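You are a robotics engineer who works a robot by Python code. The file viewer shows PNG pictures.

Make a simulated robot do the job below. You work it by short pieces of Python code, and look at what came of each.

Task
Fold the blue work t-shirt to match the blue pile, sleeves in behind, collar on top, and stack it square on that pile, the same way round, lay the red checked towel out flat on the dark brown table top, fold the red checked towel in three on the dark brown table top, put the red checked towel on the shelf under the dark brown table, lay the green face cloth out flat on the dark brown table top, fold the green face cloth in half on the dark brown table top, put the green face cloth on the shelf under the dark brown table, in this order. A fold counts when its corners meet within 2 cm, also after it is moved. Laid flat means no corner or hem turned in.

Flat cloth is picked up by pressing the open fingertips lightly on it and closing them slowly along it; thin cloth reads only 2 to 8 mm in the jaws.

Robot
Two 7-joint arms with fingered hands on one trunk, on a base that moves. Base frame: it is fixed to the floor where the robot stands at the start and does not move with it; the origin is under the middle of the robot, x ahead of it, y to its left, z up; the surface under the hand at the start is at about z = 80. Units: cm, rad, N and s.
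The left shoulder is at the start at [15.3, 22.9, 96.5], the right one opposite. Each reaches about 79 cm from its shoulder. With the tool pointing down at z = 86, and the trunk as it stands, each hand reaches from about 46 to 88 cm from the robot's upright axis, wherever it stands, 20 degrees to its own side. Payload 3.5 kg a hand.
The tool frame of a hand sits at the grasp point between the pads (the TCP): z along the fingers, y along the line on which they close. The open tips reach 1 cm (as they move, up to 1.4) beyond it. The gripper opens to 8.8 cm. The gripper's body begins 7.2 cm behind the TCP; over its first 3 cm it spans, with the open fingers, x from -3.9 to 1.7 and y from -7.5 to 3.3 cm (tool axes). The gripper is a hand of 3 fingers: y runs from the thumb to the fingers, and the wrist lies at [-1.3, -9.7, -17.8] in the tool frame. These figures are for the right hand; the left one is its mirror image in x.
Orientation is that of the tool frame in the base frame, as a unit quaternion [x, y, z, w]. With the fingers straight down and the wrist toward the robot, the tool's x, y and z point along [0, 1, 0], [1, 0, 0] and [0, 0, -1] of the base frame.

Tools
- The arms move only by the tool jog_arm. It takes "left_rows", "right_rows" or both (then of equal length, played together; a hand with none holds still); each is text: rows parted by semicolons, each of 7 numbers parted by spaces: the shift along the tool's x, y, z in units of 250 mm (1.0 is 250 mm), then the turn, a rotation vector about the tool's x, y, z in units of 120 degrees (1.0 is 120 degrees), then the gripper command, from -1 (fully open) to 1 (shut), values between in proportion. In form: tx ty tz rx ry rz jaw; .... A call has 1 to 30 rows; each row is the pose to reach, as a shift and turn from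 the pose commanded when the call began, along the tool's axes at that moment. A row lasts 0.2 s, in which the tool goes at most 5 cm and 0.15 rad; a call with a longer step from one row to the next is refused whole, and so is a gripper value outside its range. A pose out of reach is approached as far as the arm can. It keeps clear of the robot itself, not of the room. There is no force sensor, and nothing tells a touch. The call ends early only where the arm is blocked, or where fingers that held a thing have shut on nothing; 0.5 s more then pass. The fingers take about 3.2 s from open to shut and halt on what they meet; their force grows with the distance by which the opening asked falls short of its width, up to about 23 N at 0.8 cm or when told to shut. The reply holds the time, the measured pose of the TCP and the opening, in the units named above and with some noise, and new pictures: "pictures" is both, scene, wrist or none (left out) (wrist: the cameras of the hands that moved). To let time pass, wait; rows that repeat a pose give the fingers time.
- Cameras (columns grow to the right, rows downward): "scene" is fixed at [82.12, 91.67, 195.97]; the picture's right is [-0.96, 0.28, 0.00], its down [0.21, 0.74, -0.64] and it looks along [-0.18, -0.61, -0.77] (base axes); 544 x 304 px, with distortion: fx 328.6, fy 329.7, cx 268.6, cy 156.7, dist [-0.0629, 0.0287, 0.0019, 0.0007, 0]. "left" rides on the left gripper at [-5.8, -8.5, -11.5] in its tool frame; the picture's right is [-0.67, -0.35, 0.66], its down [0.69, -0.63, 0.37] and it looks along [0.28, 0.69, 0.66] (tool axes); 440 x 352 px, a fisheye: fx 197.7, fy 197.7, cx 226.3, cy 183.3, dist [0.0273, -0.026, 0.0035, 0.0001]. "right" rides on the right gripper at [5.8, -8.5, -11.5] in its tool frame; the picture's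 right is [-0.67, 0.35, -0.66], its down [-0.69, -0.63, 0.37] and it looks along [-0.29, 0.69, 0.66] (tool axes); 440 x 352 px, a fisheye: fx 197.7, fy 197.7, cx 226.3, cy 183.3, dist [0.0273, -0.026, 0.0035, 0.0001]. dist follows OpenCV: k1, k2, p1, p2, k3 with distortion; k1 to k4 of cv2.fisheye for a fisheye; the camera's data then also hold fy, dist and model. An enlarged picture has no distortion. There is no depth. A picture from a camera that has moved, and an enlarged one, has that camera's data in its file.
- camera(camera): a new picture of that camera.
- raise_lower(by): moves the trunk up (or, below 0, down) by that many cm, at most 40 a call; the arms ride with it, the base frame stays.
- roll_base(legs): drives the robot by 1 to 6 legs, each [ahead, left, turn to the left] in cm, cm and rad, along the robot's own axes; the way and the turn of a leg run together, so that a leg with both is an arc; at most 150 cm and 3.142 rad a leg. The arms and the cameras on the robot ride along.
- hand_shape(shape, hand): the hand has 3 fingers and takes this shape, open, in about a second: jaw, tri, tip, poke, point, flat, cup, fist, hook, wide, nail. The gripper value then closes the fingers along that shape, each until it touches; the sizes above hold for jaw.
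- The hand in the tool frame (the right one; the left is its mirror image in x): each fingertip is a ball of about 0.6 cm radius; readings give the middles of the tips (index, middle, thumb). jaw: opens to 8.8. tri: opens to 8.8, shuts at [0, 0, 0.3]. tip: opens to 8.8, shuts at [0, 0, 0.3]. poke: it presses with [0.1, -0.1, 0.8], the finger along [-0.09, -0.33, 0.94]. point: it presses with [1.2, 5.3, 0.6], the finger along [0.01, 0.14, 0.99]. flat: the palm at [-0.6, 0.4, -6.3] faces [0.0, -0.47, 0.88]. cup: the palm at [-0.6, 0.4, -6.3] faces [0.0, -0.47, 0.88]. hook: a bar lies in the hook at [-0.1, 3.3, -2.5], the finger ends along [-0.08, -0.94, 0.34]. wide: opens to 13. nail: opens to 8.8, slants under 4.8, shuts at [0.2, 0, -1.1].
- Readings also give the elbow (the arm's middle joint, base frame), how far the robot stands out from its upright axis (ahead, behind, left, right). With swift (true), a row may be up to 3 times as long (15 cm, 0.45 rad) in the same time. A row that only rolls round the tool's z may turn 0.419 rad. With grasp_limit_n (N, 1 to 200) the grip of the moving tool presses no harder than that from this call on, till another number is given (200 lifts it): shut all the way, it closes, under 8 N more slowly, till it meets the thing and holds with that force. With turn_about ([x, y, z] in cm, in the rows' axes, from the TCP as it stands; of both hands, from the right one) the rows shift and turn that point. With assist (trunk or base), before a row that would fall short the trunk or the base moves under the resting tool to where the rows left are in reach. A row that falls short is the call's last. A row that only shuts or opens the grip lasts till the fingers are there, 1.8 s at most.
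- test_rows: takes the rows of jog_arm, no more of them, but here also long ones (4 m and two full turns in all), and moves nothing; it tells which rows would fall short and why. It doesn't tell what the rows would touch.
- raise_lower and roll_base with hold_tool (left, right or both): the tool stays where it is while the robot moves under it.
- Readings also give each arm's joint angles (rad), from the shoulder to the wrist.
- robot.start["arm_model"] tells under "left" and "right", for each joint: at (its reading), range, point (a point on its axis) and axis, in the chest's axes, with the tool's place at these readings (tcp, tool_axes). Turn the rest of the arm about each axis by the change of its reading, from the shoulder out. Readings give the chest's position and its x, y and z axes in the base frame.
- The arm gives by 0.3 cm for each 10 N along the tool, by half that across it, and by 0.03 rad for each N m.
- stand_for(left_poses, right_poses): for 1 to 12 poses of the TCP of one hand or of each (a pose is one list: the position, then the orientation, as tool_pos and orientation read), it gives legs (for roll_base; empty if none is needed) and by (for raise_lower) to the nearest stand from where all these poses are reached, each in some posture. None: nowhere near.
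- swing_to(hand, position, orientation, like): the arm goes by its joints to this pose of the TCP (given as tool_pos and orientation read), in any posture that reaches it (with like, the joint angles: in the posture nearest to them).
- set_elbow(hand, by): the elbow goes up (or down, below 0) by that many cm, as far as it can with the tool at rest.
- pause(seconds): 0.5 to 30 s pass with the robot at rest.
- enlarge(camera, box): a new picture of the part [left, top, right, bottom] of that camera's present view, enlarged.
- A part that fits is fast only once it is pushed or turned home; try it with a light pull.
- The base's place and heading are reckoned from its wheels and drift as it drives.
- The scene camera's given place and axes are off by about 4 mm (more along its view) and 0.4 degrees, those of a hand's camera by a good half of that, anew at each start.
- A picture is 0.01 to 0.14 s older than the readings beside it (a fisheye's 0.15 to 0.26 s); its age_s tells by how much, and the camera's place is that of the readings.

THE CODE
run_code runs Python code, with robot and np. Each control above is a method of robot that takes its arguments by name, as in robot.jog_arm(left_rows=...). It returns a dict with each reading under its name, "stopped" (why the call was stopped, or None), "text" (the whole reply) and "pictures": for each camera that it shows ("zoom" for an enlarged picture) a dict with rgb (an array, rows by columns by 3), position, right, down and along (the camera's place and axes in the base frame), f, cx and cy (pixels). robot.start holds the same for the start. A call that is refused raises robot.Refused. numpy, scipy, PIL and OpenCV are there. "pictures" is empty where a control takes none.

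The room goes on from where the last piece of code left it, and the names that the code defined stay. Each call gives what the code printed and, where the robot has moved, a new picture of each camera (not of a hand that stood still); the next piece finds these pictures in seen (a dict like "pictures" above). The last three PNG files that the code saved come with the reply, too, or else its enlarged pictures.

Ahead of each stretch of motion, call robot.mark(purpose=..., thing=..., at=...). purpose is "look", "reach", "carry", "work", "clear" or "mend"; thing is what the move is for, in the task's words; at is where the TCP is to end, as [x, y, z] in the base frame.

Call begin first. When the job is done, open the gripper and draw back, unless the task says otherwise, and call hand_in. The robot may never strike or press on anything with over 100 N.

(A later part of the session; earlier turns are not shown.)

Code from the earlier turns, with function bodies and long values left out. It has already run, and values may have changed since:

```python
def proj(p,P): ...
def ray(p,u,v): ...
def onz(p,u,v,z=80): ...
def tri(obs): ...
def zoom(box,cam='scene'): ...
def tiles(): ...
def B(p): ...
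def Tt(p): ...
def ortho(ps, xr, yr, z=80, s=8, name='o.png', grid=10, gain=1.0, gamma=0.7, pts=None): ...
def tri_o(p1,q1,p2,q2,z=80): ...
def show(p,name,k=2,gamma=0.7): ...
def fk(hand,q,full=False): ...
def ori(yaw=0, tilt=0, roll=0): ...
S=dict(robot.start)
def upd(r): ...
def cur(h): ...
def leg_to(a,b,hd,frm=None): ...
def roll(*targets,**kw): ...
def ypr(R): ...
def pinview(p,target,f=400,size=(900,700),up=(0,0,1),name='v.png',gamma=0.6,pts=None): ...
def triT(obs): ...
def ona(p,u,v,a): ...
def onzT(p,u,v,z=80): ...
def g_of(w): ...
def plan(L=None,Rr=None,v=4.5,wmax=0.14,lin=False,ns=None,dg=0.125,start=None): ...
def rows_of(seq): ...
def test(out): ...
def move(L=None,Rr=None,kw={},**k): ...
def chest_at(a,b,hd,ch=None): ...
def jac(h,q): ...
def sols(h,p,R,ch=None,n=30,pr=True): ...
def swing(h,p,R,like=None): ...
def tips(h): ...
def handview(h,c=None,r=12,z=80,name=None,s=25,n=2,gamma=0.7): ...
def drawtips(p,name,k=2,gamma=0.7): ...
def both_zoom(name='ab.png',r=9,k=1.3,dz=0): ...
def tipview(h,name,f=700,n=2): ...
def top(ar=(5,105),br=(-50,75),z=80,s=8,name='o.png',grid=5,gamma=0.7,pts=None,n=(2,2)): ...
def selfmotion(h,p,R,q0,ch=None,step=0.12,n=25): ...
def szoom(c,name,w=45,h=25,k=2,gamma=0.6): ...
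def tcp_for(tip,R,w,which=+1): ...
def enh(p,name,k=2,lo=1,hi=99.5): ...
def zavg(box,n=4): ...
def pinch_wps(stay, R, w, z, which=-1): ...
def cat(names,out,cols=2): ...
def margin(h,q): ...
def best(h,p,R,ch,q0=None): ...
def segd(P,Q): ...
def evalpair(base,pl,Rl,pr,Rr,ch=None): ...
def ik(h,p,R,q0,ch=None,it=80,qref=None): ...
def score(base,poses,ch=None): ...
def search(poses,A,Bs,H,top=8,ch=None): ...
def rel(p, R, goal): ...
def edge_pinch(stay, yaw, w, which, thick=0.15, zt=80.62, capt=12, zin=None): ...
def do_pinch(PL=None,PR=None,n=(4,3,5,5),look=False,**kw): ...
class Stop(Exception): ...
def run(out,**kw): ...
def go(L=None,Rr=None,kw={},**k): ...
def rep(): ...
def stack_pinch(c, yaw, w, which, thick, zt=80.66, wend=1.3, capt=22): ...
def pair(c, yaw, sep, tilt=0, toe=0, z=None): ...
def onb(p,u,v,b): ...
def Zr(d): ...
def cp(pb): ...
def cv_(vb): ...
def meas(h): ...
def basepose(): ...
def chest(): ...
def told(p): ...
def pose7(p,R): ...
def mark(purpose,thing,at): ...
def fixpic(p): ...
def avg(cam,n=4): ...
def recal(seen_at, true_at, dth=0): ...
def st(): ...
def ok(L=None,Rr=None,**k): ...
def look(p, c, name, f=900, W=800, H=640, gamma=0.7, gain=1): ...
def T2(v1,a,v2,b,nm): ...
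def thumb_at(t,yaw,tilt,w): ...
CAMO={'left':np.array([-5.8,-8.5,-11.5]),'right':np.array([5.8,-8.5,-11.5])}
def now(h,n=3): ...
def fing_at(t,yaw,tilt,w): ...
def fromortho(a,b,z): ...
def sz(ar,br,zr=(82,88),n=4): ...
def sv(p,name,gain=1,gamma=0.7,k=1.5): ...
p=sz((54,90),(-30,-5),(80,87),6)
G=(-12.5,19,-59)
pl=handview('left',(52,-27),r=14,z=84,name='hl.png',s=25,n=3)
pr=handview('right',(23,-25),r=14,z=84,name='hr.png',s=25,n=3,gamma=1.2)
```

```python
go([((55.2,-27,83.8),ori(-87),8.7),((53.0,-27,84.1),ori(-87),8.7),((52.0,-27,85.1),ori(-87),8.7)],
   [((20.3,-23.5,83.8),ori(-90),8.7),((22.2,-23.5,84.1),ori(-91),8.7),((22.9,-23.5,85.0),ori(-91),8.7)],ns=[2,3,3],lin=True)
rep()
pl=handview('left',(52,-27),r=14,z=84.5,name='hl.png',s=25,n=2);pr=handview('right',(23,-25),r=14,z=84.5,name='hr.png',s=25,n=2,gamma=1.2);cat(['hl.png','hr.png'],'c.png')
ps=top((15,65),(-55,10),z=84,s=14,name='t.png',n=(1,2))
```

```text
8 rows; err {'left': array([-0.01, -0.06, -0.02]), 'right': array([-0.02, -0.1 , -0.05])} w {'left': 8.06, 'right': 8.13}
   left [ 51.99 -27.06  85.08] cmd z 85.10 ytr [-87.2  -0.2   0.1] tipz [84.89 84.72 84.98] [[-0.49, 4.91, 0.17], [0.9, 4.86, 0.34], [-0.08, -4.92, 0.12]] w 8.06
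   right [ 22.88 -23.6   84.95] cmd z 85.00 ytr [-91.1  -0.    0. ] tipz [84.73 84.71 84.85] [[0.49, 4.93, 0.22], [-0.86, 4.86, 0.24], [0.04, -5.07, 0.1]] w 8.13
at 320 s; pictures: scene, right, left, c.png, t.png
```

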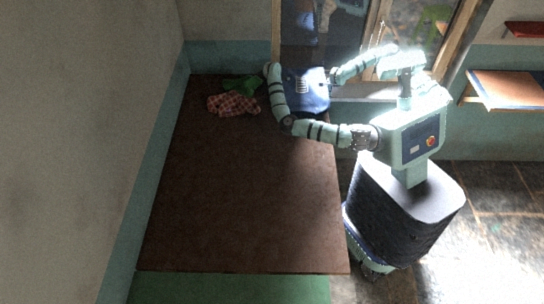

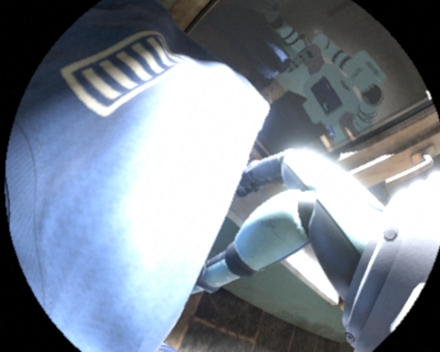

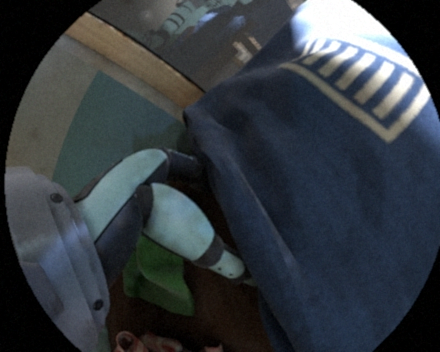

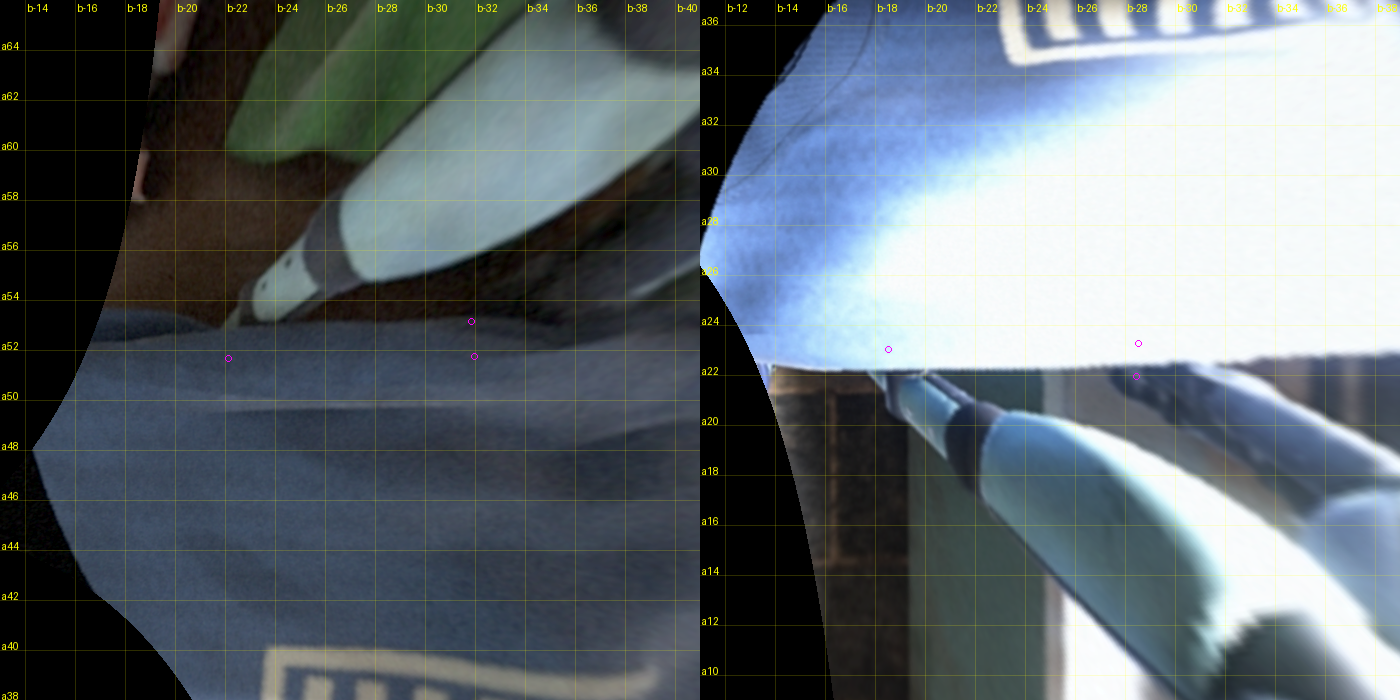

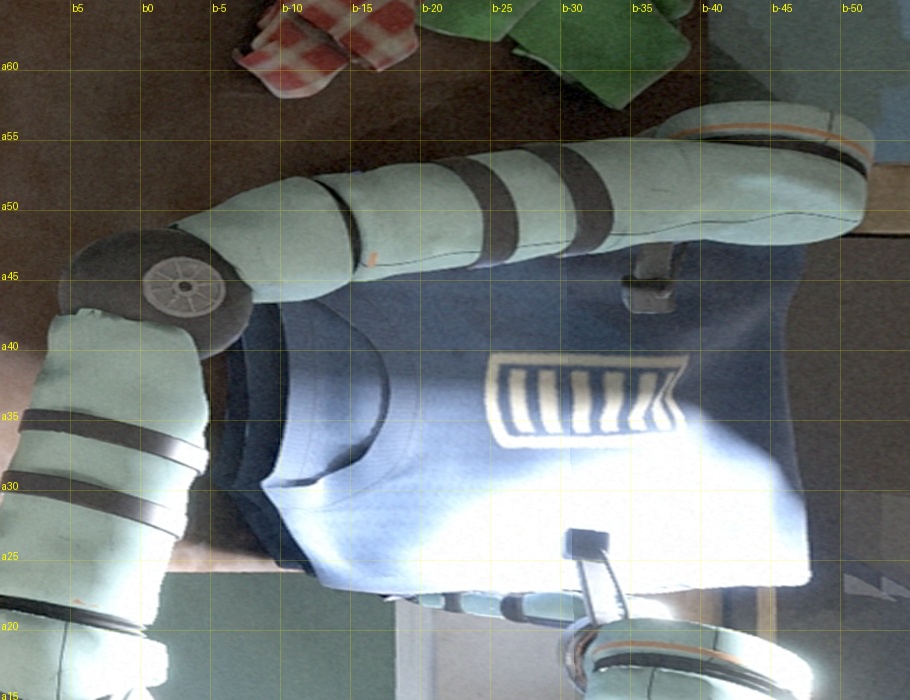

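```python
mark('clear','blue work t-shirt',(45,-12,97))
go([((54.8,-27,85.1),ori(-87),8.7),((56,-25,91),ori(-82),8.7),((60,-10,97),ori(-62),6)],
   [((20.2,-23.5,85.0),ori(-91),8.7),((20,-23,91),ori(-82),8.7),((28,-22,99),ori(-55),6)],ns=[2,2,4])
roll((-7,27,-32))
rep()
ps=top((15,95),(-55,10),z=84.5,s=12,name='t.png',n=(2,2))
pl=avg('left',3);pr=avg('right',3)
vl=look(pl,(72,-17,82),'a1.png',f=900,gain=1.4);vr=look(pr,(55,-20,82),'a2.png',f=500,gain=1.3);cat(['a1.png','a2.png'],'c1.png')
```

```text
9 rows; err {'left': array([-0.09, -0.07,  0.04]), 'right': array([ 0.03,  0.04, -0.01])} w {'left': 5.81, 'right': 6.22}
roll [[-1.6, 9.76, 0.4764]] stopped None base [ -6.7  27.2 -32. ]
   left [70.85 33.97 97.11] cmd z 0.00 ytr [-34.8   0.1   0.2] tipz [96.77 96.78 96.75] [[-0.48, 3.57, 0.34], [0.91, 3.67, 0.34], [0.07, -3.61, 0.36]] w 6.26
   right [47.88  8.81 99.  ] cmd z 0.00 ytr [-27.8  -0.2   0.3] tipz [98.67 98.66 98.73] [[0.49, 3.64, 0.32], [-0.98, 3.59, 0.32], [0.02, -3.58, 0.28]] w 6.22
at 325 s; pictures: scene, right, left, t.png, c1.png
```

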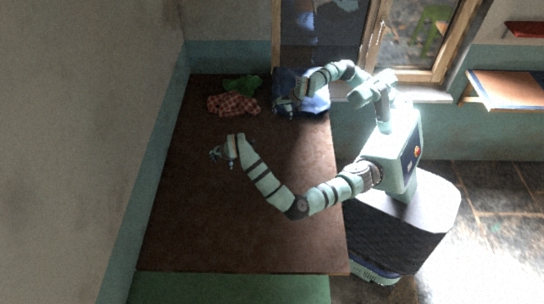

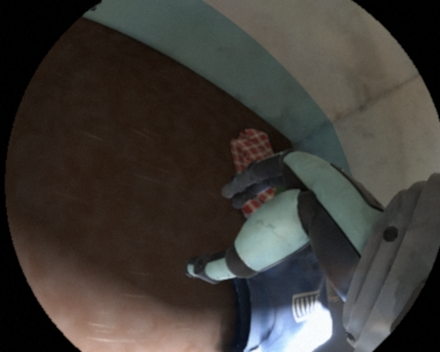

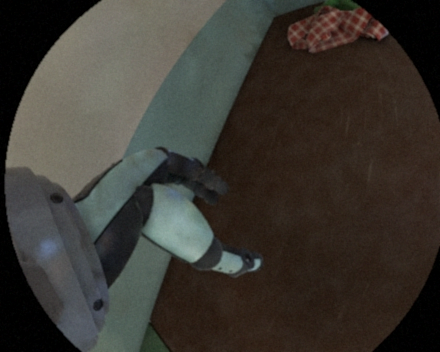

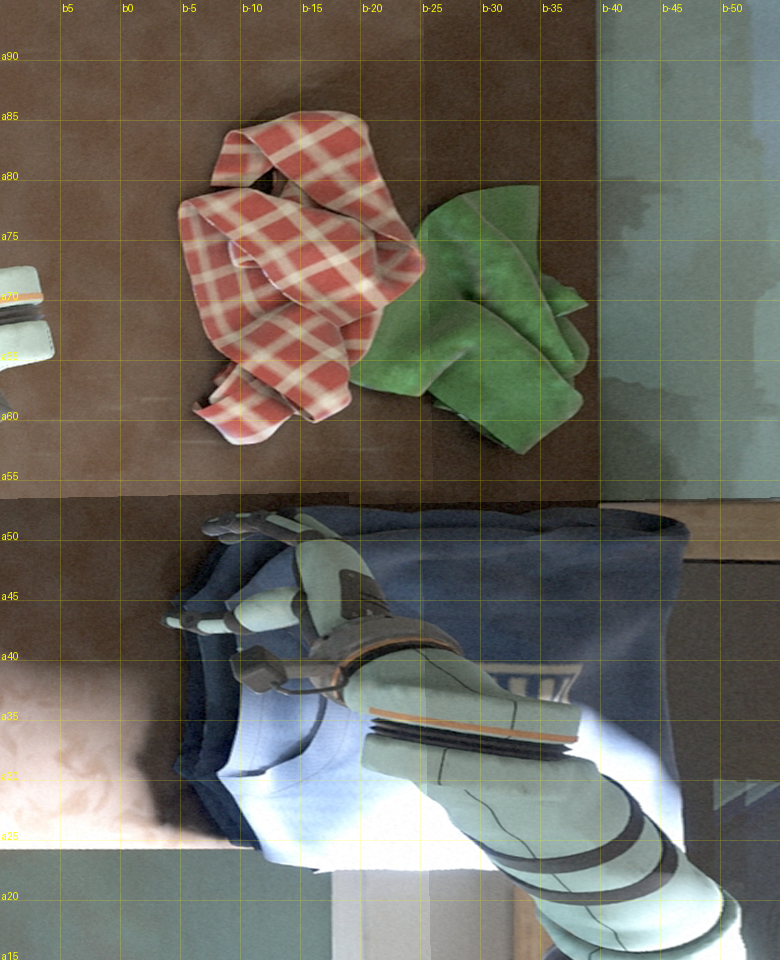

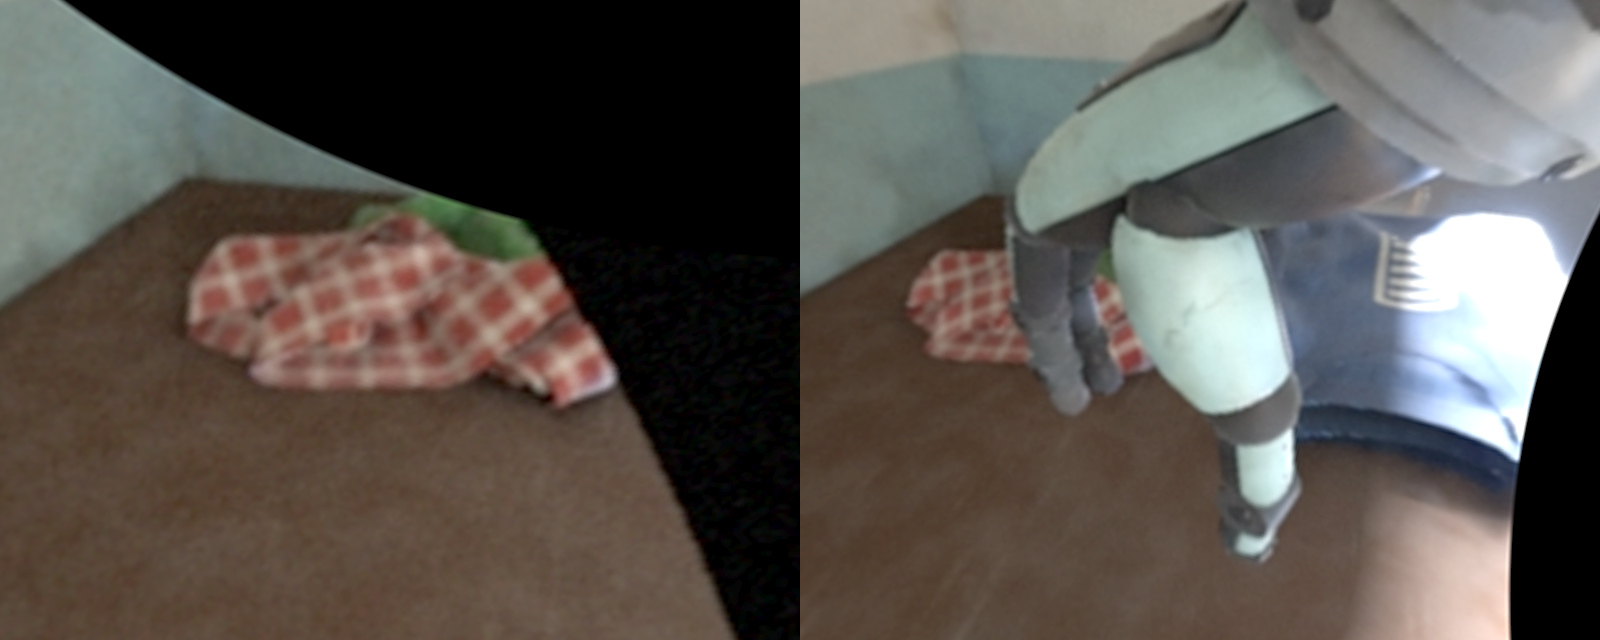

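```python
p=sz((55,89),(-29,-6),(80,86),6);sv(p,'z.png',1.6,0.7,2.5);pT=p
p2=sz((55,70),(-24,-7),(80,85),6);sv(p2,'z2.png',1.6,0.7,2.2)
```

```text
at 325 s; pictures: z.png, z2.png
```

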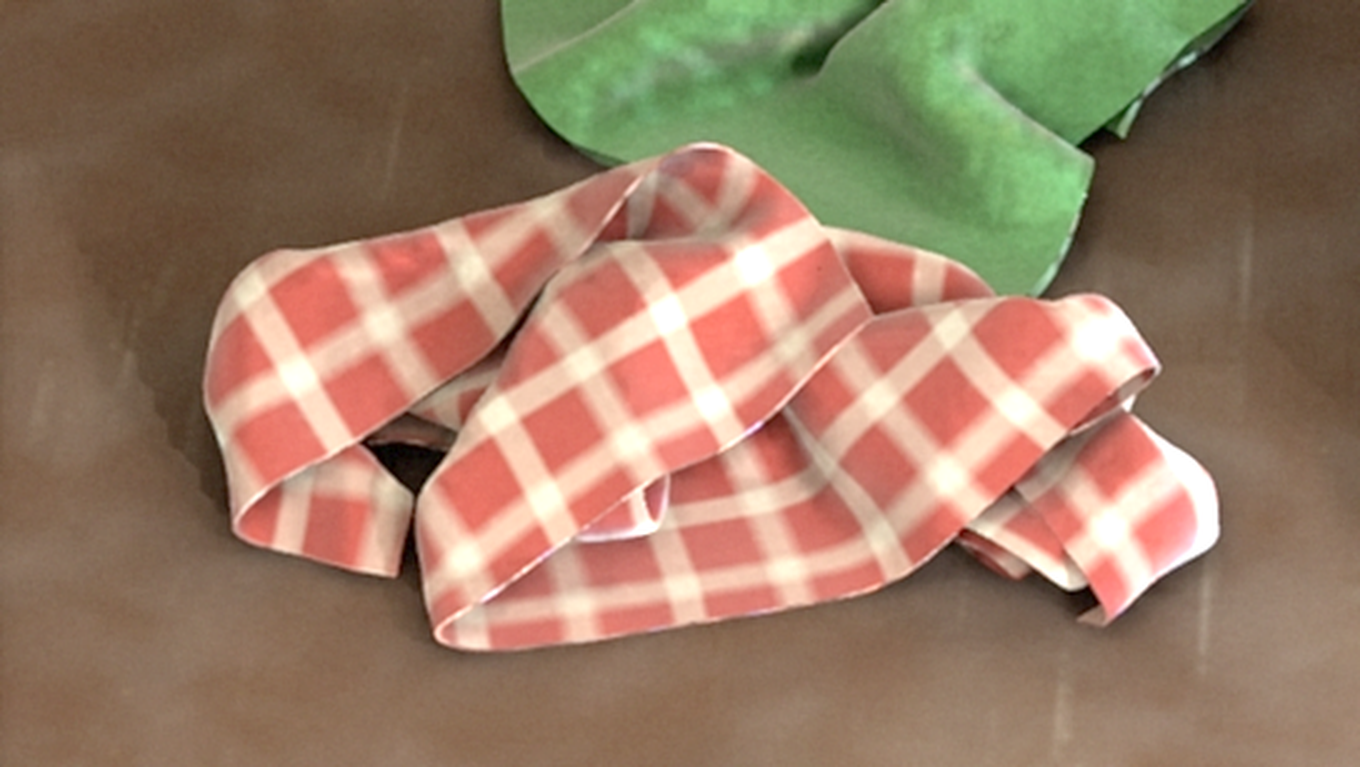

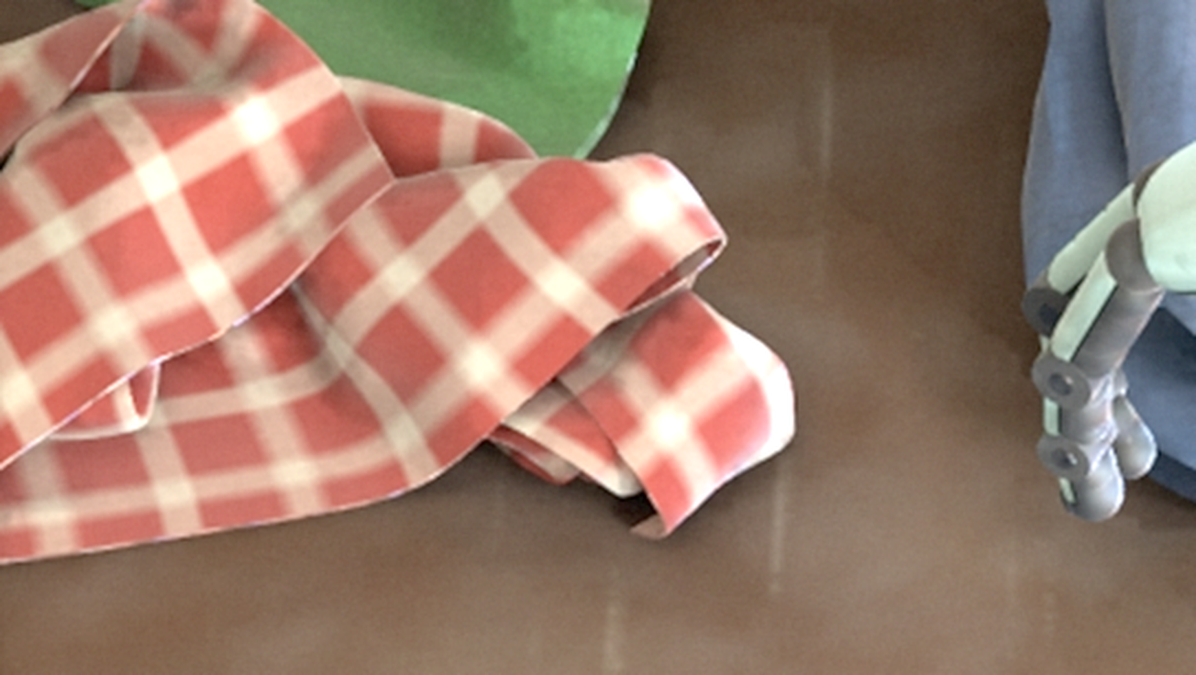

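```python
for nm,u,v,z in [('A',395,575,80.5),('A fold',235,525,81),('B',870,318,83),('B',870,318,85),('C?',1080,620,80.5),('loop',700,143,86),('long1',680,470,83.5),('long2',440,635,81)]:
    print(nm,onzT(pT,u/2.5,v/2.5,z).round(1))
for base in [(-2,17,-25),(0,15,-25),(0,20,-30),(2,22,-32)]:
    evalpair(base,np.array([75,10,97]),ori(-30),np.array([70,-21,83]),ori(-60))
    evalpair(base,np.array([81,-12,81]),ori(-35),np.array([60,-24,93]),ori(20))
```

```text
A [ 80.6 -11.9  80.5]
A fold [ 85.1 -13.2  81. ]
B [ 68.  -19.8  83. ]
B [ 67.7 -17.5  85. ]
C? [ 61.8 -10.5  80.5]
loop [ 72.8 -23.6  86. ]
long1 [ 72.6 -12.9  83.5]
long2 [78.9 -9.  81. ]
(-2, 17, -25) L e0.0 m0.93 [ 2.   1.2 -1.1  1.2  1.9 -1.7  1. ] [ 51.  37. 103.] | R e3.1 m0.00 [ 2.2  0.1 -1.2  0.   1.3 -1.5  1.5] [ 33. -10.  98.] d27
(-2, 17, -25) L e5.0 m0.30 [ 2.   0.4 -1.2  0.3  1.6 -1.1  0.5] [48. 15. 96.] | R e0.0 m0.86 [ 2.   0.8 -0.9  1.   2.  -1.6  0.3] [ 25. -31. 100.] d23
(0, 15, -25) L e0.0 m0.94 [ 2.   1.3 -1.   1.4  1.9 -1.7  1. ] [ 52.  38. 103.] | R e0.7 m0.08 [ 2.2  0.1 -1.3  0.1  1.5 -1.6  1.6] [ 35. -12.  98.] d26
(0, 15, -25) L e2.0 m0.30 [ 2.   0.4 -1.2  0.3  1.6 -1.2  0.5] [50. 14. 96.] | R e0.0 m0.85 [ 1.9  0.9 -0.9  1.2  2.  -1.6  0.5] [ 26. -34.  99.] d23
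(0, 20, -30) L e0.0 m0.94 [ 2.   1.3 -1.1  1.4  1.9 -1.7  1.1] [ 54.  39. 103.] | R e3.4 m0.10 [ 2.1  0.1 -1.2  0.1  1.4 -1.5  1.5] [ 32. -10.  98.] d27
(0, 20, -30) L e2.8 m0.31 [ 2.   0.5 -1.2  0.3  1.6 -1.2  0.6] [51. 15. 96.] | R e0.0 m0.85 [ 2.   0.7 -0.9  0.9  2.  -1.6  0.2] [ 25. -28. 100.] d23
(2, 22, -32) L e0.0 m0.93 [ 2.   1.3 -1.1  1.5  1.9 -1.7  1.2] [ 56.  40. 104.] | R e2.6 m0.09 [ 2.1  0.1 -1.2  0.1  1.4 -1.5  1.5] [33. -9. 98.] d27
(2, 22, -32) L e1.5 m0.32 [ 2.   0.5 -1.2  0.4  1.6 -1.2  0.7] [52. 16. 97.] | R e0.0 m0.83 [ 2.   0.7 -0.8  0.9  2.  -1.6  0.2] [ 25. -27. 100.] d23
at 325 s; pictures: none, as the robot has not moved
```

```python
def gap(base):
    a,b,h=base;c,s_=np.cos(np.radians(h)),np.sin(np.radians(h))
    P=np.array([[a+25*c-y*s_,b+25*s_+y*c] for y in np.linspace(-17,17,35)]+[[a+x*c+17*s_,b+x*s_-17*c] for x in np.linspace(-25,25,30)])
    return np.hypot(np.maximum(23.8-P[:,0],0),np.maximum(P[:,1]-0.5,0)).min()
for base in [(-3,4,-15),(-2,7,-22),(-2,6,-28),(-4,0,-20)]:
    print('gap %.1f'%gap(base))
    evalpair(base,np.array([75,10,97]),ori(-30),np.array([69,-20,83]),ori(-55))
    evalpair(base,np.array([81.5,-13,81]),ori(-25),np.array([60,-24,93]),ori(20))
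```

```text
gap 1.8
(-3, 4, -15) L e0.0 m0.92 [ 2.   1.1 -1.   1.1  1.9 -1.7  0.7] [ 46.  31. 102.] | R e0.0 m0.68 [ 2.1  0.4 -1.4  0.7  1.7 -1.9  2.1] [ 36. -25.  99.] d26
(-3, 4, -15) L e4.2 m0.30 [ 2.   0.3 -1.2  0.3  1.6 -1.1  0.6] [46. 10. 96.] | R e0.0 m0.92 [ 2.   1.  -1.   1.4  1.9 -1.6  0.8] [ 28. -42. 101.] d21
gap 1.4
(-2, 7, -22) L e0.0 m0.90 [ 2.   1.3 -1.   1.3  2.  -1.7  0.8] [ 49.  34. 103.] | R e0.0 m0.20 [ 2.2  0.1 -1.3  0.2  1.5 -1.7  1.8] [ 34. -17.  98.] d26
(-2, 7, -22) L e1.5 m0.32 [ 2.   0.5 -1.2  0.4  1.6 -1.2  0.7] [49.  9. 97.] | R e0.0 m0.92 [ 2.   0.8 -1.   1.3  1.9 -1.6  0.6] [ 27. -40. 100.] d21
gap 0.4
(-2, 6, -28) L e0.0 m0.84 [ 1.9  1.5 -1.   1.4  2.  -1.6  0.8] [ 48.  34. 103.] | R e3.2 m0.08 [ 2.2 -0.1 -1.1  0.1  1.3 -1.6  1.7] [ 31. -16.  98.] d28
(-2, 6, -28) L e0.0 m0.67 [ 1.9  0.8 -1.2  0.7  1.6 -1.3  0.8] [52. 12. 96.] | R e0.0 m0.91 [ 2.1  0.6 -1.   1.1  1.9 -1.5  0.6] [ 26. -38. 101.] d22
gap 1.0
(-4, 0, -20) L e0.0 m0.86 [ 1.9  1.3 -0.9  1.2  2.  -1.7  0.6] [ 45.  30. 102.] | R e2.4 m0.08 [ 2.2 -0.1 -1.1  0.1  1.3 -1.7  1.8] [ 32. -19.  98.] d28
(-4, 0, -20) L e0.7 m0.25 [ 2.   0.5 -1.2  0.3  1.7 -1.2  0.5] [47.  5. 97.] | R e0.0 m0.92 [ 2.   0.7 -1.   1.3  1.9 -1.5  0.8] [ 28. -43. 101.] d21
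at 325 s; pictures: none, as the robot has not moved
```

```python
for rl in (20,-20): print(rl,ori(-85,0,rl)[:,2].round(2))
for base in [(-3,7,-22),(-2,10,-24),(-3,6,-25)]:
    print('gap %.1f'%gap(base))
    for rl in (15,-15,25,-25):
        evalpair(base,np.array([81.8,-13,81]),ori(-80,0,rl),np.array([69.5,-20,83]),ori(-55,0,rl))
```

```text
20 [ 0.34  0.03 -0.94]
-20 [-0.34 -0.03 -0.94]
gap 2.3
(-3, 7, -22) L e3.8 m0.30 [ 1.9  0.5 -0.9  0.3  1.8 -1.2 -0.6] [49. 11. 95.] | R e0.0 m0.75 [ 2.1  0.4 -1.3  0.8  1.5 -1.6  2.1] [ 33. -26.  98.] d14
(-3, 7, -22) L e11.3 m0.00 [ 2.   0.4 -0.7  0.   2.  -1.5 -0.5] [48. 10. 97.] | R e6.2 m0.00 [ 2.2 -0.1 -1.1  0.   1.2 -1.7  1.6] [ 32. -13.  99.] d14
(-3, 7, -22) L e1.3 m0.01 [ 2.   0.4 -1.   0.   1.8 -1.1 -0.9] [46.  7. 97.] | R e0.0 m0.78 [ 2.   0.5 -1.3  1.   1.3 -1.5  2.2] [ 32. -31.  97.] d14
(-3, 7, -22) L e13.7 m0.00 [ 2.   0.5 -0.6  0.   2.1 -1.6 -0.4] [48. 10. 97.] | R e8.9 m0.00 [ 2.2 -0.1 -1.1  0.   1.2 -1.8  1.5] [ 32. -13.  98.] d14
gap 2.4
(-2, 10, -24) L e3.4 m0.30 [ 1.9  0.5 -0.9  0.3  1.8 -1.2 -0.6] [50. 12. 96.] | R e0.0 m0.78 [ 2.1  0.4 -1.3  0.8  1.5 -1.6  2. ] [ 32. -25.  98.] d14
(-2, 10, -24) L e10.8 m0.00 [ 2.   0.4 -0.7  0.   2.  -1.5 -0.5] [49. 11. 97.] | R e5.7 m0.00 [ 2.2 -0.  -1.1  0.   1.3 -1.7  1.5] [ 33. -12.  98.] d14
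(-2, 10, -24) L e0.8 m0.06 [ 2.   0.4 -1.   0.1  1.8 -1.  -0.8] [48.  9. 97.] | R e0.0 m0.83 [ 2.   0.5 -1.3  1.   1.3 -1.5  2.2] [ 31. -29.  97.] d14
(-2, 10, -24) L e13.1 m0.00 [ 2.   0.5 -0.6  0.   2.1 -1.6 -0.4] [49. 12. 97.] | R e8.4 m0.00 [ 2.2 -0.1 -1.2  0.   1.2 -1.8  1.5] [ 33. -11.  98.] d14
gap 1.6
(-3, 6, -25) L e2.3 m0.40 [ 1.9  0.6 -1.   0.4  1.9 -1.2 -0.6] [50. 11. 96.] | R e0.0 m0.54 [ 2.1  0.2 -1.3  0.6  1.5 -1.5  2. ] [ 32. -24.  98.] d14
(-3, 6, -25) L e9.7 m0.07 [ 1.9  0.5 -0.7  0.1  2.1 -1.6 -0.5] [49.  9. 97.] | R e7.7 m0.00 [ 2.2 -0.1 -1.1  0.   1.2 -1.7  1.6] [ 31. -14.  98.] d14
(-3, 6, -25) L e0.0 m0.47 [ 1.9  0.6 -1.   0.5  1.7 -1.1 -0.6] [50. 12. 95.] | R e0.0 m0.76 [ 2.   0.4 -1.3  0.9  1.4 -1.4  2.2] [ 31. -29.  97.] d14
(-3, 6, -25) L e12.2 m0.02 [ 1.9  0.5 -0.6  0.1  2.1 -1.7 -0.4] [49.  9. 97.] | R e10.4 m0.00 [ 2.2 -0.1 -1.2  0.   1.2 -1.8  1.5] [ 31. -13.  98.] d14
at 325 s; pictures: none, as the robot has not moved
```

```python
mark('reach','red checked towel',(69.5,-20,84))
roll((-2.8,7.5,-25.5))
go([((77,3,95),ori(-60,0,15),4.5)],[((67,-18.5,92),ori(-55,0,18),4.5)],v=4)
rep()
pl=avg('left',4);pr=avg('right',4)
vl=look(pl,(72,-16,82),'a1.png',f=800,gain=1.4);vr=look(pr,(70,-18,83),'a2.png',f=600,gain=1.4);cat(['a1.png','a2.png'],'c1.png')
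p=sz((55,89),(-29,-6),(80,93),3);drawtips(p,'z.png',2,0.6)
```

```text
roll [[12.88, -15.4, 0.1138]] stopped None base [ -2.8   6.9 -25.4]
6 rows; err {'left': array([-0.04,  0.06,  0.06]), 'right': array([0.04, 0.06, 0.06])} w {'left': 4.49, 'right': 4.42}
   left [76.96  3.06 95.06] cmd z 95.00 ytr [-60.1  -0.2  15.1] tipz [94.56 95.03 94.7 ] [[-0.45, 2.95, 0.38], [0.95, 2.75, 0.28], [-0.02, -2.79, 0.38]] w 4.49
   right [ 67.04 -18.44  92.06] cmd z 92.00 ytr [-54.8  -0.2  17.8] tipz [91.95 91.53 91.85] [[0.56, 2.69, 0.28], [-0.9, 2.79, 0.26], [0.01, -2.86, 0.24]] w 4.42
at 328 s; pictures: scene, right, left, c1.png, z.png
```

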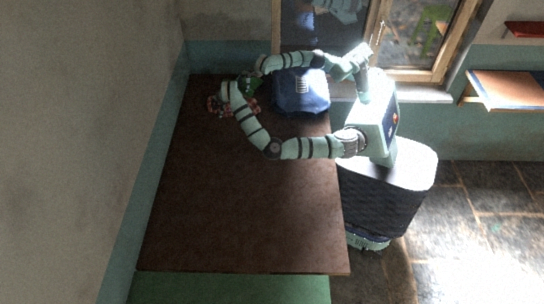

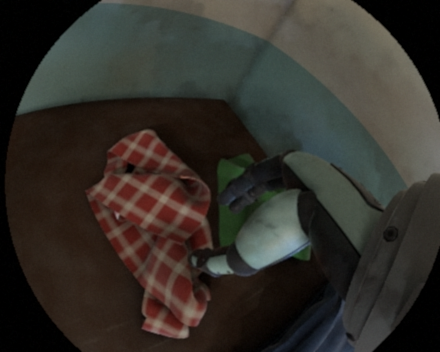

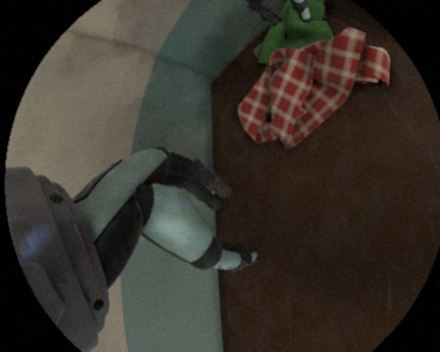

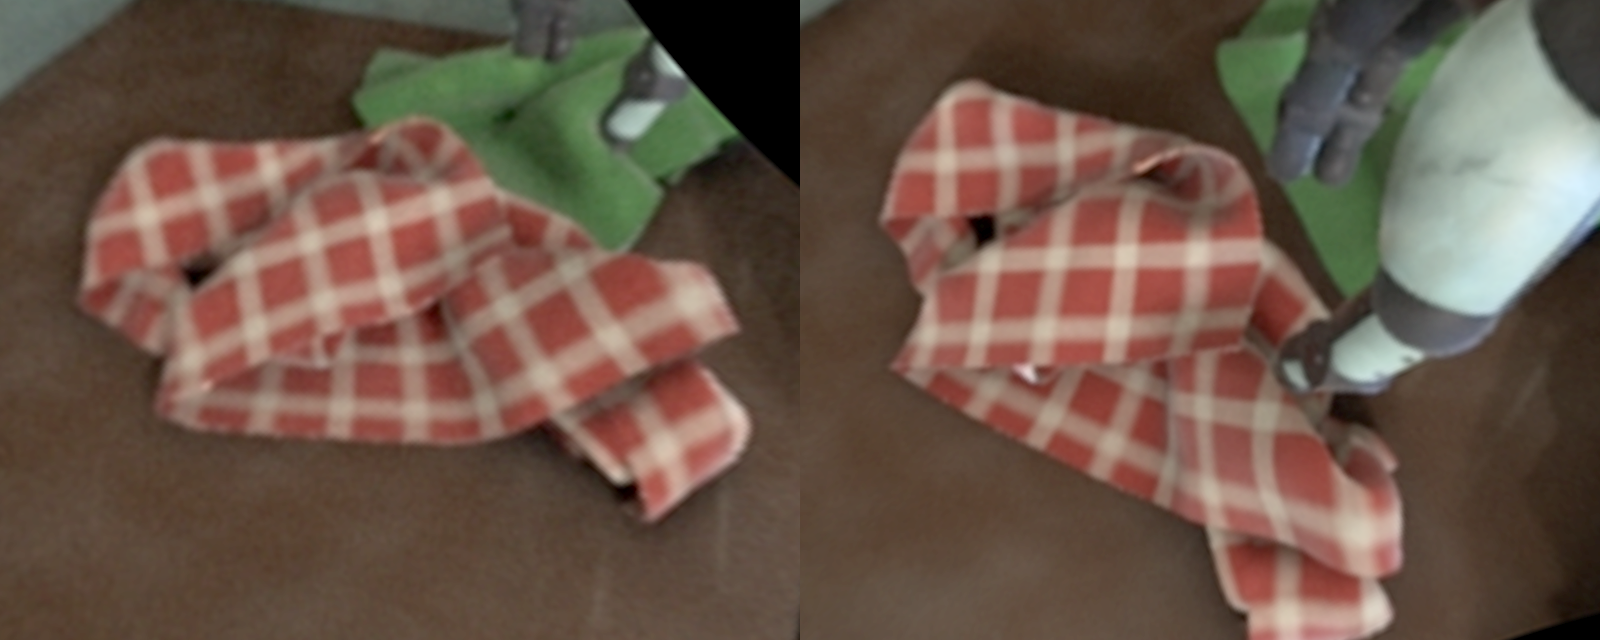

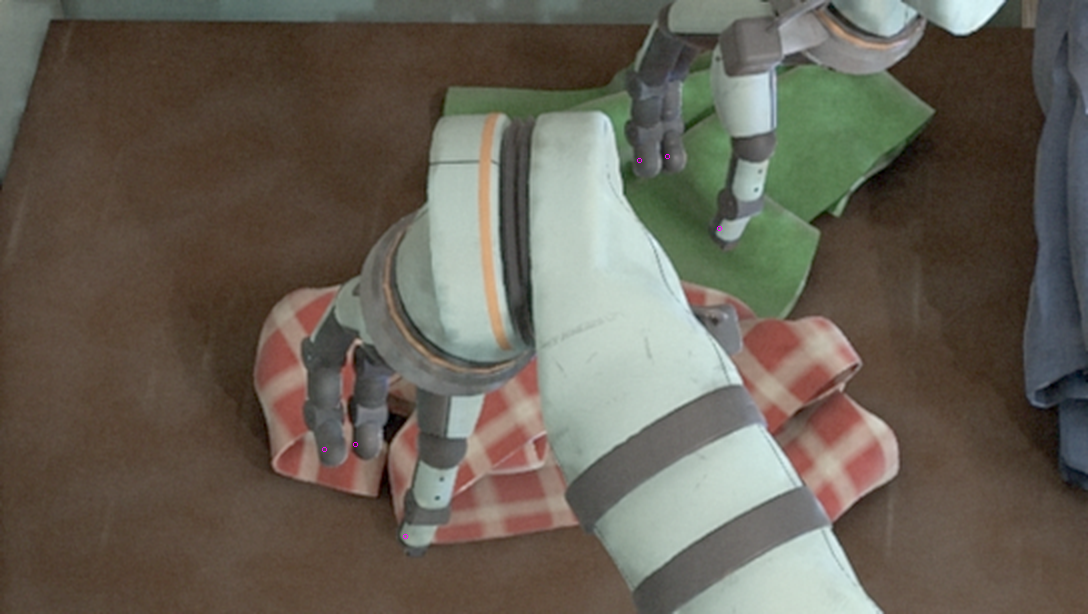

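```python
def T3(a,b,s,nm):
    o=[]
    if a:o.append((vl,*a))
    if b:o.append((vr,b[0]-800,b[1]))
    r1=triT(o) if len(o)>1 else None
    if s:o.append((pT,s[0]/2.5,s[1]/2.5))
    print(nm,r1,triT(o) if s else '')
T3((510,238),(1246,345),(870,318),'B')
T3((457,198),(1195,255),(752,265),'x1 near B')
T3((375,215),(1123,255),(665,312),'x2')
T3((390,297),(1120,330),(710,402),'x3')
T3((325,310),(1050,333),(630,440),'x4')
T3((505,305),(1265,412),(878,400),'lower x')
T3((615,338),(1275,510),(1017,408),'lower x2')
T3((160,412),(893,368),(437,637),'fold long')
T3((80,300),(880,220),(235,525),'A fold')
T3((158,353),None,(395,575),'A')
T3((415,118),(1185,145),(700,143),'hood')
```

```text
B (array([ 67.7, -17.2,  86.1]), [0.4, 0.4]) (array([ 67.8, -17.3,  85.6]), [0.56, 0.32, 0.36])
x1 near B (array([ 70.6, -18.5,  86.6]), [0.09, 0.09]) (array([ 70.8, -18.7,  86.1]), [0.33, 0.06, 0.33])
x2 (array([ 73.2, -17.3,  85.9]), [0.22, 0.22]) (array([ 73.3, -17.4,  85.6]), [0.36, 0.16, 0.27])
x3 (array([ 72.2, -15.6,  83.5]), [0.14, 0.14]) (array([ 72.1, -15.5,  83.6]), [0.18, 0.12, 0.07])
x4 (array([ 74.1, -13.7,  83.9]), [0.22, 0.22]) (array([ 74. , -13.7,  83.9]), [0.24, 0.2, 0.05])
lower x (array([ 66.8, -16.4,  83.5]), [1.09, 1.09]) (array([ 67.1, -16.5,  83.2]), [0.89, 1.32, 0.49])
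lower x2 (array([ 63.7, -13.5,  85.8]), [0.19, 0.19]) (array([ 63.6, -13.6,  85.5]), [0.31, 0.12, 0.2])
fold long (array([78.9, -9. , 81.8]), [0.16, 0.16]) (array([79.1, -9. , 81.3]), [0.36, 0.08, 0.28])
A fold (array([ 84.9, -13.2,  82. ]), [0.18, 0.18]) (array([ 85.1, -13.2,  81.5]), [0.4, 0.04, 0.38])
A None (array([ 80.6, -11.7,  81.2]), [0.42, 0.42])
hood (array([ 72.9, -20.9,  88.3]), [0.09, 0.09]) (array([ 72.6, -20.6,  88.6]), [0.16, 0.26, 0.32])
at 328 s; pictures: none, as the robot has not moved
```

```python
w0=thumb_at([67.9,-14.4,84.0],-55,32,4.4)
evalpair(basepose(),meas('left')[0],meas('left')[1],w0[0],w0[1])
go(None,[thumb_at([66.8,-13.8,88.5],-55,22,4.4),w0],v=2.5)
rep()
pl=avg('left',3);pr=avg('right',3)
vl=look(pl,(69,-16,85),'a1.png',f=1400,gain=1.5);vr=look(pr,(69,-16,85),'a2.png',f=700,gain=1.5);cat(['a1.png','a2.png'],'c1.png')
```

```text
[ -2.85697838   6.89725755 -25.31900067] L e0.0 m0.96 [ 1.9  1.2 -0.9  1.2  1.9 -1.6  0.2] [ 51.  28. 101.] | R e0.2 m0.16 [ 2.2 -0.2 -1.6  0.2  1.2 -1.6  2. ] [ 30. -11.  96.] d19
6 right hand would fall short: row 3, 4, 5, 6 (row 3: the arm would meet the robot's body; short by 0.9 cm and 0.122 rad; no clear posture reaches the last pose from here; it does with the base 10.0 cm ahead and 0.0 to the left; it does with the tool turned by [0.157, -0.419, 0.279] rad about the base axes; with assist the robot looks for a place from which the rows are in reach)
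right fingertips at the last pose, as now bent (base frame): [[65.9, -36.6, 86.9], [64.6, -37.1, 87.0], [63.8, -32.3, 84.0]]
Traceback (most recent call last):
  File "code141", line 3, in <module>
    go(None,[thumb_at([66.8,-13.8,88.5],-55,22,4.4),w0],v=2.5)
    ~~^^^^^^^^^^^^^^^^^^^^^^^^^^^^^^^^^^^^^^^^^^^^^^^^^^^^^^^^
  File "code45", line 22, in go
    if 'short' in r['text']: print(N,r['text']);raise Stop()
                                                ^^^^^^^^^^^^
Stop
at 328 s; pictures: scene
```

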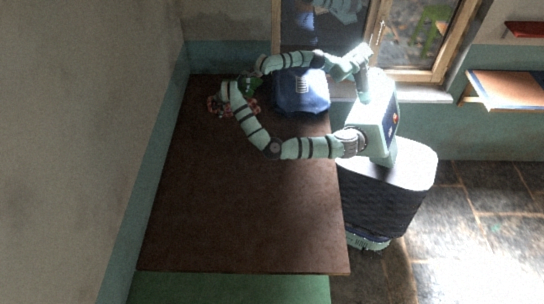

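```python
def tat(t,yaw,tilt,rl,w,which=-1):
    R=ori(yaw,tilt,rl);return (tcp_for(t,R,w,which),R,w)
for yaw,tilt,rl in [(-45,28,20),(-40,28,15),(-40,30,22),(-35,30,12)]:
    w0=tat([67.7,-15,84.0],yaw,tilt,rl,4.4)
    q,e,P=best('right',w0[0],w0[1],chest())
    print(yaw,tilt,rl,ok(None,[w0]),q.round(1),'wrist',P[5].round(1),P[6].round(1),'elbow',P[3].round(1),'cam',(w0[0]+w0[1]@CAMO['right']).round(1))
```

```text
-45 28 20 True [ 2.   0.4 -1.3  1.2  0.9 -1.6  2.2] wrist [ 52.7 -10.4  95.4] [ 57.2 -12.8  93.3] elbow [ 30.8 -28.9  95.1] cam [60.8 -6.1 92.8]
-40 28 15 True [ 2.   0.4 -1.3  1.2  0.9 -1.5  2.1] wrist [ 53.1 -10.5  95.9] [ 57.6 -12.7  93.7] elbow [ 30.9 -28.6  95.8] cam [60.9 -5.9 92.7]
-40 30 22 True [ 1.9  0.4 -1.2  1.3  0.7 -1.5  2.2] wrist [ 51.8 -12.   94.6] [ 56.6 -13.9  92.8] elbow [ 30.1 -30.8  93.8] cam [59.6 -6.9 92.5]
-35 30 12 True [ 2.   0.4 -1.3  1.2  0.8 -1.5  2.1] wrist [ 52.8 -10.7  95.6] [ 57.5 -12.8  93.6] elbow [ 30.7 -29.   95.6] cam [60.3 -5.9 92.2]
at 328 s; pictures: scene
```

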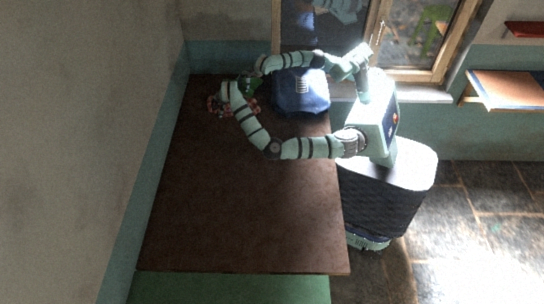

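```python
go(None,[tat([66.5,-14.3,88.5],-46,20,16,4.4),tat([67.7,-14.9,84.1],-43,28,15,4.4)],v=2.5)
rep();print(S['right_elbow'])
pl=avg('left',3);pr=avg('right',3)
vl=look(pl,(69,-16,85),'a1.png',f=1400,gain=1.5);vr=look(pr,(69,-16,85),'a2.png',f=700,gain=1.5);cat(['a1.png','a2.png'],'c1.png')
```

```text
5 rows; err {'right': array([ 0.02, -0.11, -0.02])} w {'right': 4.42}
   left [76.95  3.1  95.01] cmd z 95.00 ytr [-60.   -0.1  15.1] tipz [94.51 94.99 94.63] [[-0.48, 2.74, 0.38], [0.89, 2.98, 0.26], [-0.04, -2.9, 0.39]] w 4.49
   right [ 69.42 -16.67  85.62] cmd z 85.64 ytr [-43.   28.2  15.1] tipz [86.78 86.51 84.12] [[0.4, 2.9, 0.36], [-0.9, 2.79, 0.26], [0.02, -2.95, 0.13]] w 4.42
[24.4, -35.1, 100.0]
at 330 s; pictures: scene, right, c1.png
```

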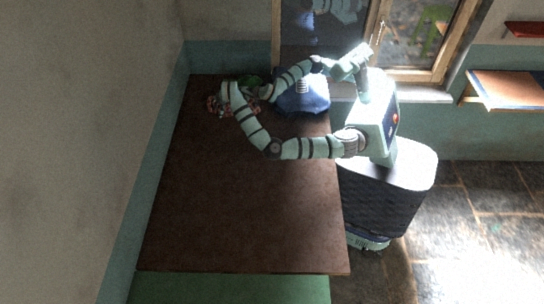

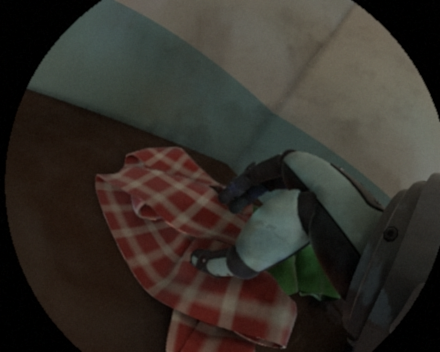

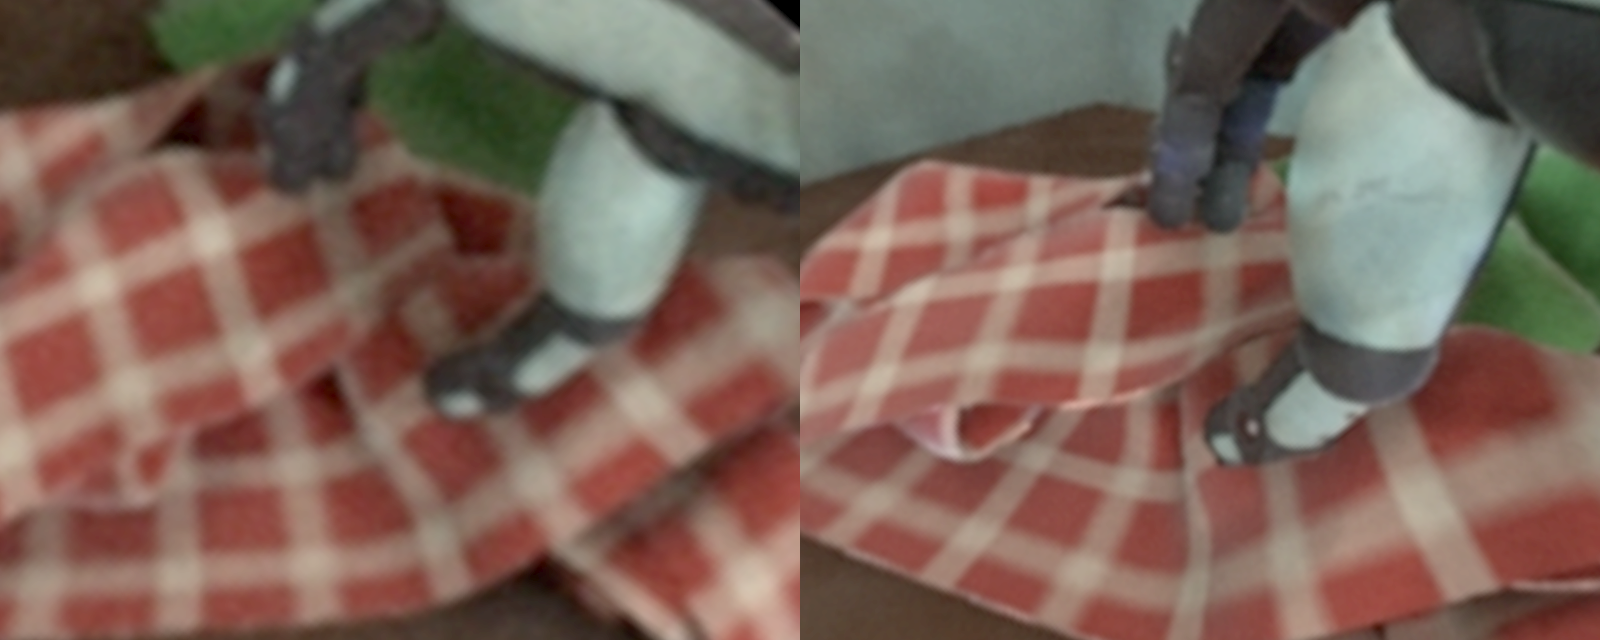

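```python
T3((358,325),(1218,350),None,'edge 2.3cm')
T3((350,290),(1220,325),None,'x near edge')
T3((255,355),(1102,358),None,'x3')
T3((325,200),(1222,255),None,'x1')
T3((420,315),(1250,365),None,'lower x')
T3((452,402),(1222,447),None,'thumb nail')
print(tips('right').round(1))
```

```text
edge 2.3cm (array([ 70.5, -18.9,  82.1]), [0.01, 0.01]) 
x near edge (array([ 70.9, -19.6,  82.6]), [0.06, 0.06]) 
x3 (array([ 72.5, -16.6,  82.6]), [0.24, 0.24]) 
x1 (array([ 71.8, -21.1,  84. ]), [0.16, 0.16]) 
lower x (array([ 69. , -18.3,  82.8]), [0.25, 0.25]) 
thumb nail (array([ 67.7, -15.3,  83. ]), [0.33, 0.33]) 
[[ 71.7 -18.1  86.8]
 [ 70.8 -19.1  86.5]
 [ 67.6 -14.9  84.1]]
at 330 s; pictures: none, as the robot has not moved
```

```python
p=sz((60,80),(-25,-9),(80,88),3);drawtips(p,'z.png',2,0.6)
for h,pp in(('left',vl),('right',vr)):
    print(h,Tt(pp['position']).round(1),[proj(pp,B(t)).round(0) for t in tips('right')])
print(tips('left').round(1))
```

```text
left [ 65.3   6.2 104.6] [array([294., 182.]), array([342., 171.]), array([457., 393.])]
right [61.4 -5.5 92.6] [array([362., 188.]), array([413., 194.]), array([425., 402.])]
[[78.   0.5 94.5]
 [79.2  1.  95. ]
 [75.6  5.6 94.6]]
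at 330 s; pictures: z.png
```

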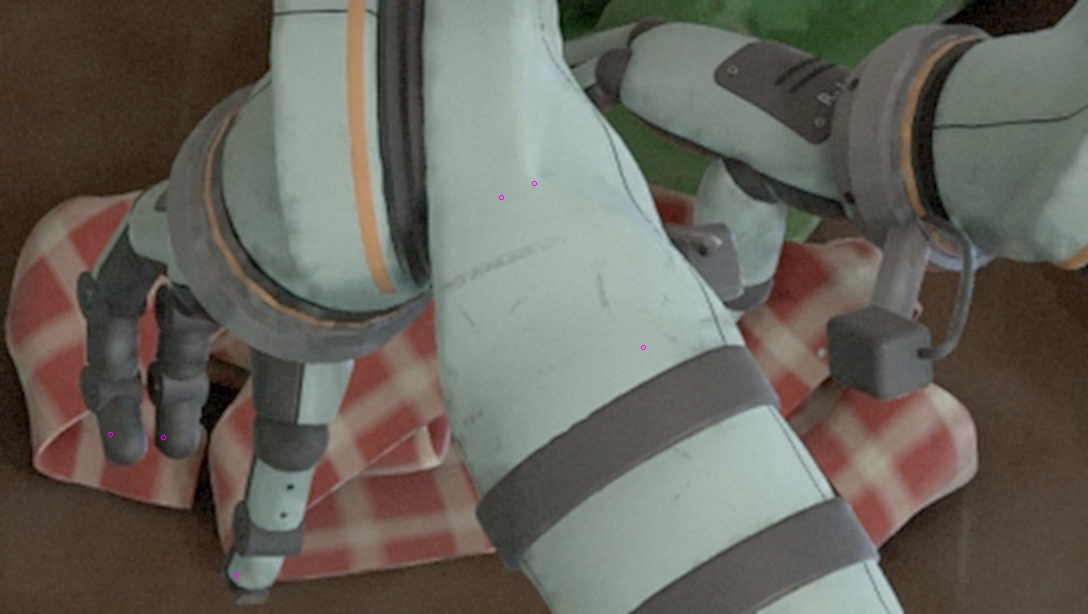

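```python
for nm,P in dict(B=(67.7,-17.2,86.0),x1=(70.6,-18.5,86.6),x2=(73.2,-17.3,85.9),x3=(72.2,-15.6,83.5),x4=(74.1,-13.7,83.9),lx2=(63.7,-13.5,85.8)).items():
    print(nm,proj(vl,B(P)).round(0),proj(vr,B(P)).round(0)+[800,0])
T3((212,240),(1122,268),None,'x2');T3((135,395),(985,355),None,'x4');T3((645,400),(1425,505),None,'lx2');T3((530,475),(1290,560),None,'lx3');T3((300,570),(1085,575),None,'table-level x')
```

```text
B [469. 255.] [1284.  274.]
x1 [347. 184.] [1207.  200.]
x2 [221. 230.] [1095.  218.]
x3 [254. 367.] [1084.  341.]
x4 [143. 404.] [968. 336.]
lx2 [652. 403.] [1394.  451.]
x2 (array([ 74.3, -19.5,  83.5]), [0.22, 0.22]) 
x4 (array([ 74.7, -14.6,  82.9]), [0.22, 0.22]) 
lx2 (array([ 63.6, -16.1,  83. ]), [0.28, 0.28]) 
lx3 (array([ 65.8, -14.9,  81.3]), [0.39, 0.39]) 
table-level x (array([ 70.9, -13.8,  78.4]), [0.39, 0.39])
at 330 s; pictures: none, as the robot has not moved
```

```python
for nm,a,b in [('edge',(358,325),(1218,350)),('x near edge',(350,290),(1220,325)),('x3',(255,355),(1102,358)),('x1',(325,200),(1222,255)),('lower x',(420,315),(1250,365)),('nail',(452,402),(1222,447)),('tbl',(300,570),(1085,575))]:
    T3(a,(b[0]-14,b[1]-20),None,nm)
```

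```text
edge (array([ 70.2, -17.8,  83.3]), [0.13, 0.13]) 
x near edge (array([ 70.6, -18.4,  83.7]), [0.05, 0.05]) 
x3 (array([ 72.3, -15.8,  83.5]), [0.09, 0.09]) 
x1 (array([ 71.4, -19.8,  85.1]), [0.06, 0.06]) 
lower x (array([ 68.8, -17.3,  83.9]), [0.13, 0.13]) 
nail (array([ 67.7, -14.6,  83.9]), [0.19, 0.19]) 
tbl (array([ 70.8, -13.3,  79.3]), [0.19, 0.19])
at 330 s; pictures: none, as the robot has not moved
```

```python
go(None,[tat([68.5,-15.8,82.6],-43,31,12,4.4),tat([70.3,-17.8,82.1],-43,33,10,4.2)],v=1.0)
rep();print(S['right_elbow'])
pl=avg('left',3);pr=avg('right',3)
vl=look(pl,(70,-17,84),'a1.png',f=1400,gain=1.5);vr=look(pr,(70,-17,84),'a2.png',f=700,gain=1.5);cat(['a1.png','a2.png'],'c1.png')
```

```text
5 rows; err {'right': array([ 0.06, -0.13,  0.09])} w {'right': 4.32}
   left [76.95  3.11 95.02] cmd z 95.00 ytr [-60.   -0.1  15.1] tipz [94.52 95.   94.64] [[-0.48, 2.74, 0.38], [0.89, 2.98, 0.26], [-0.04, -2.9, 0.39]] w 4.49
   right [ 71.9  -19.43  83.88] cmd z 83.79 ytr [-43.1  33.    9.7] tipz [85.22 85.06 82.17] [[0.47, 2.76, 0.28], [-0.9, 2.79, 0.26], [0.02, -2.95, 0.13]] w 4.32
[25.6, -33.0, 98.0]
at 332 s; pictures: scene, right, c1.png
```

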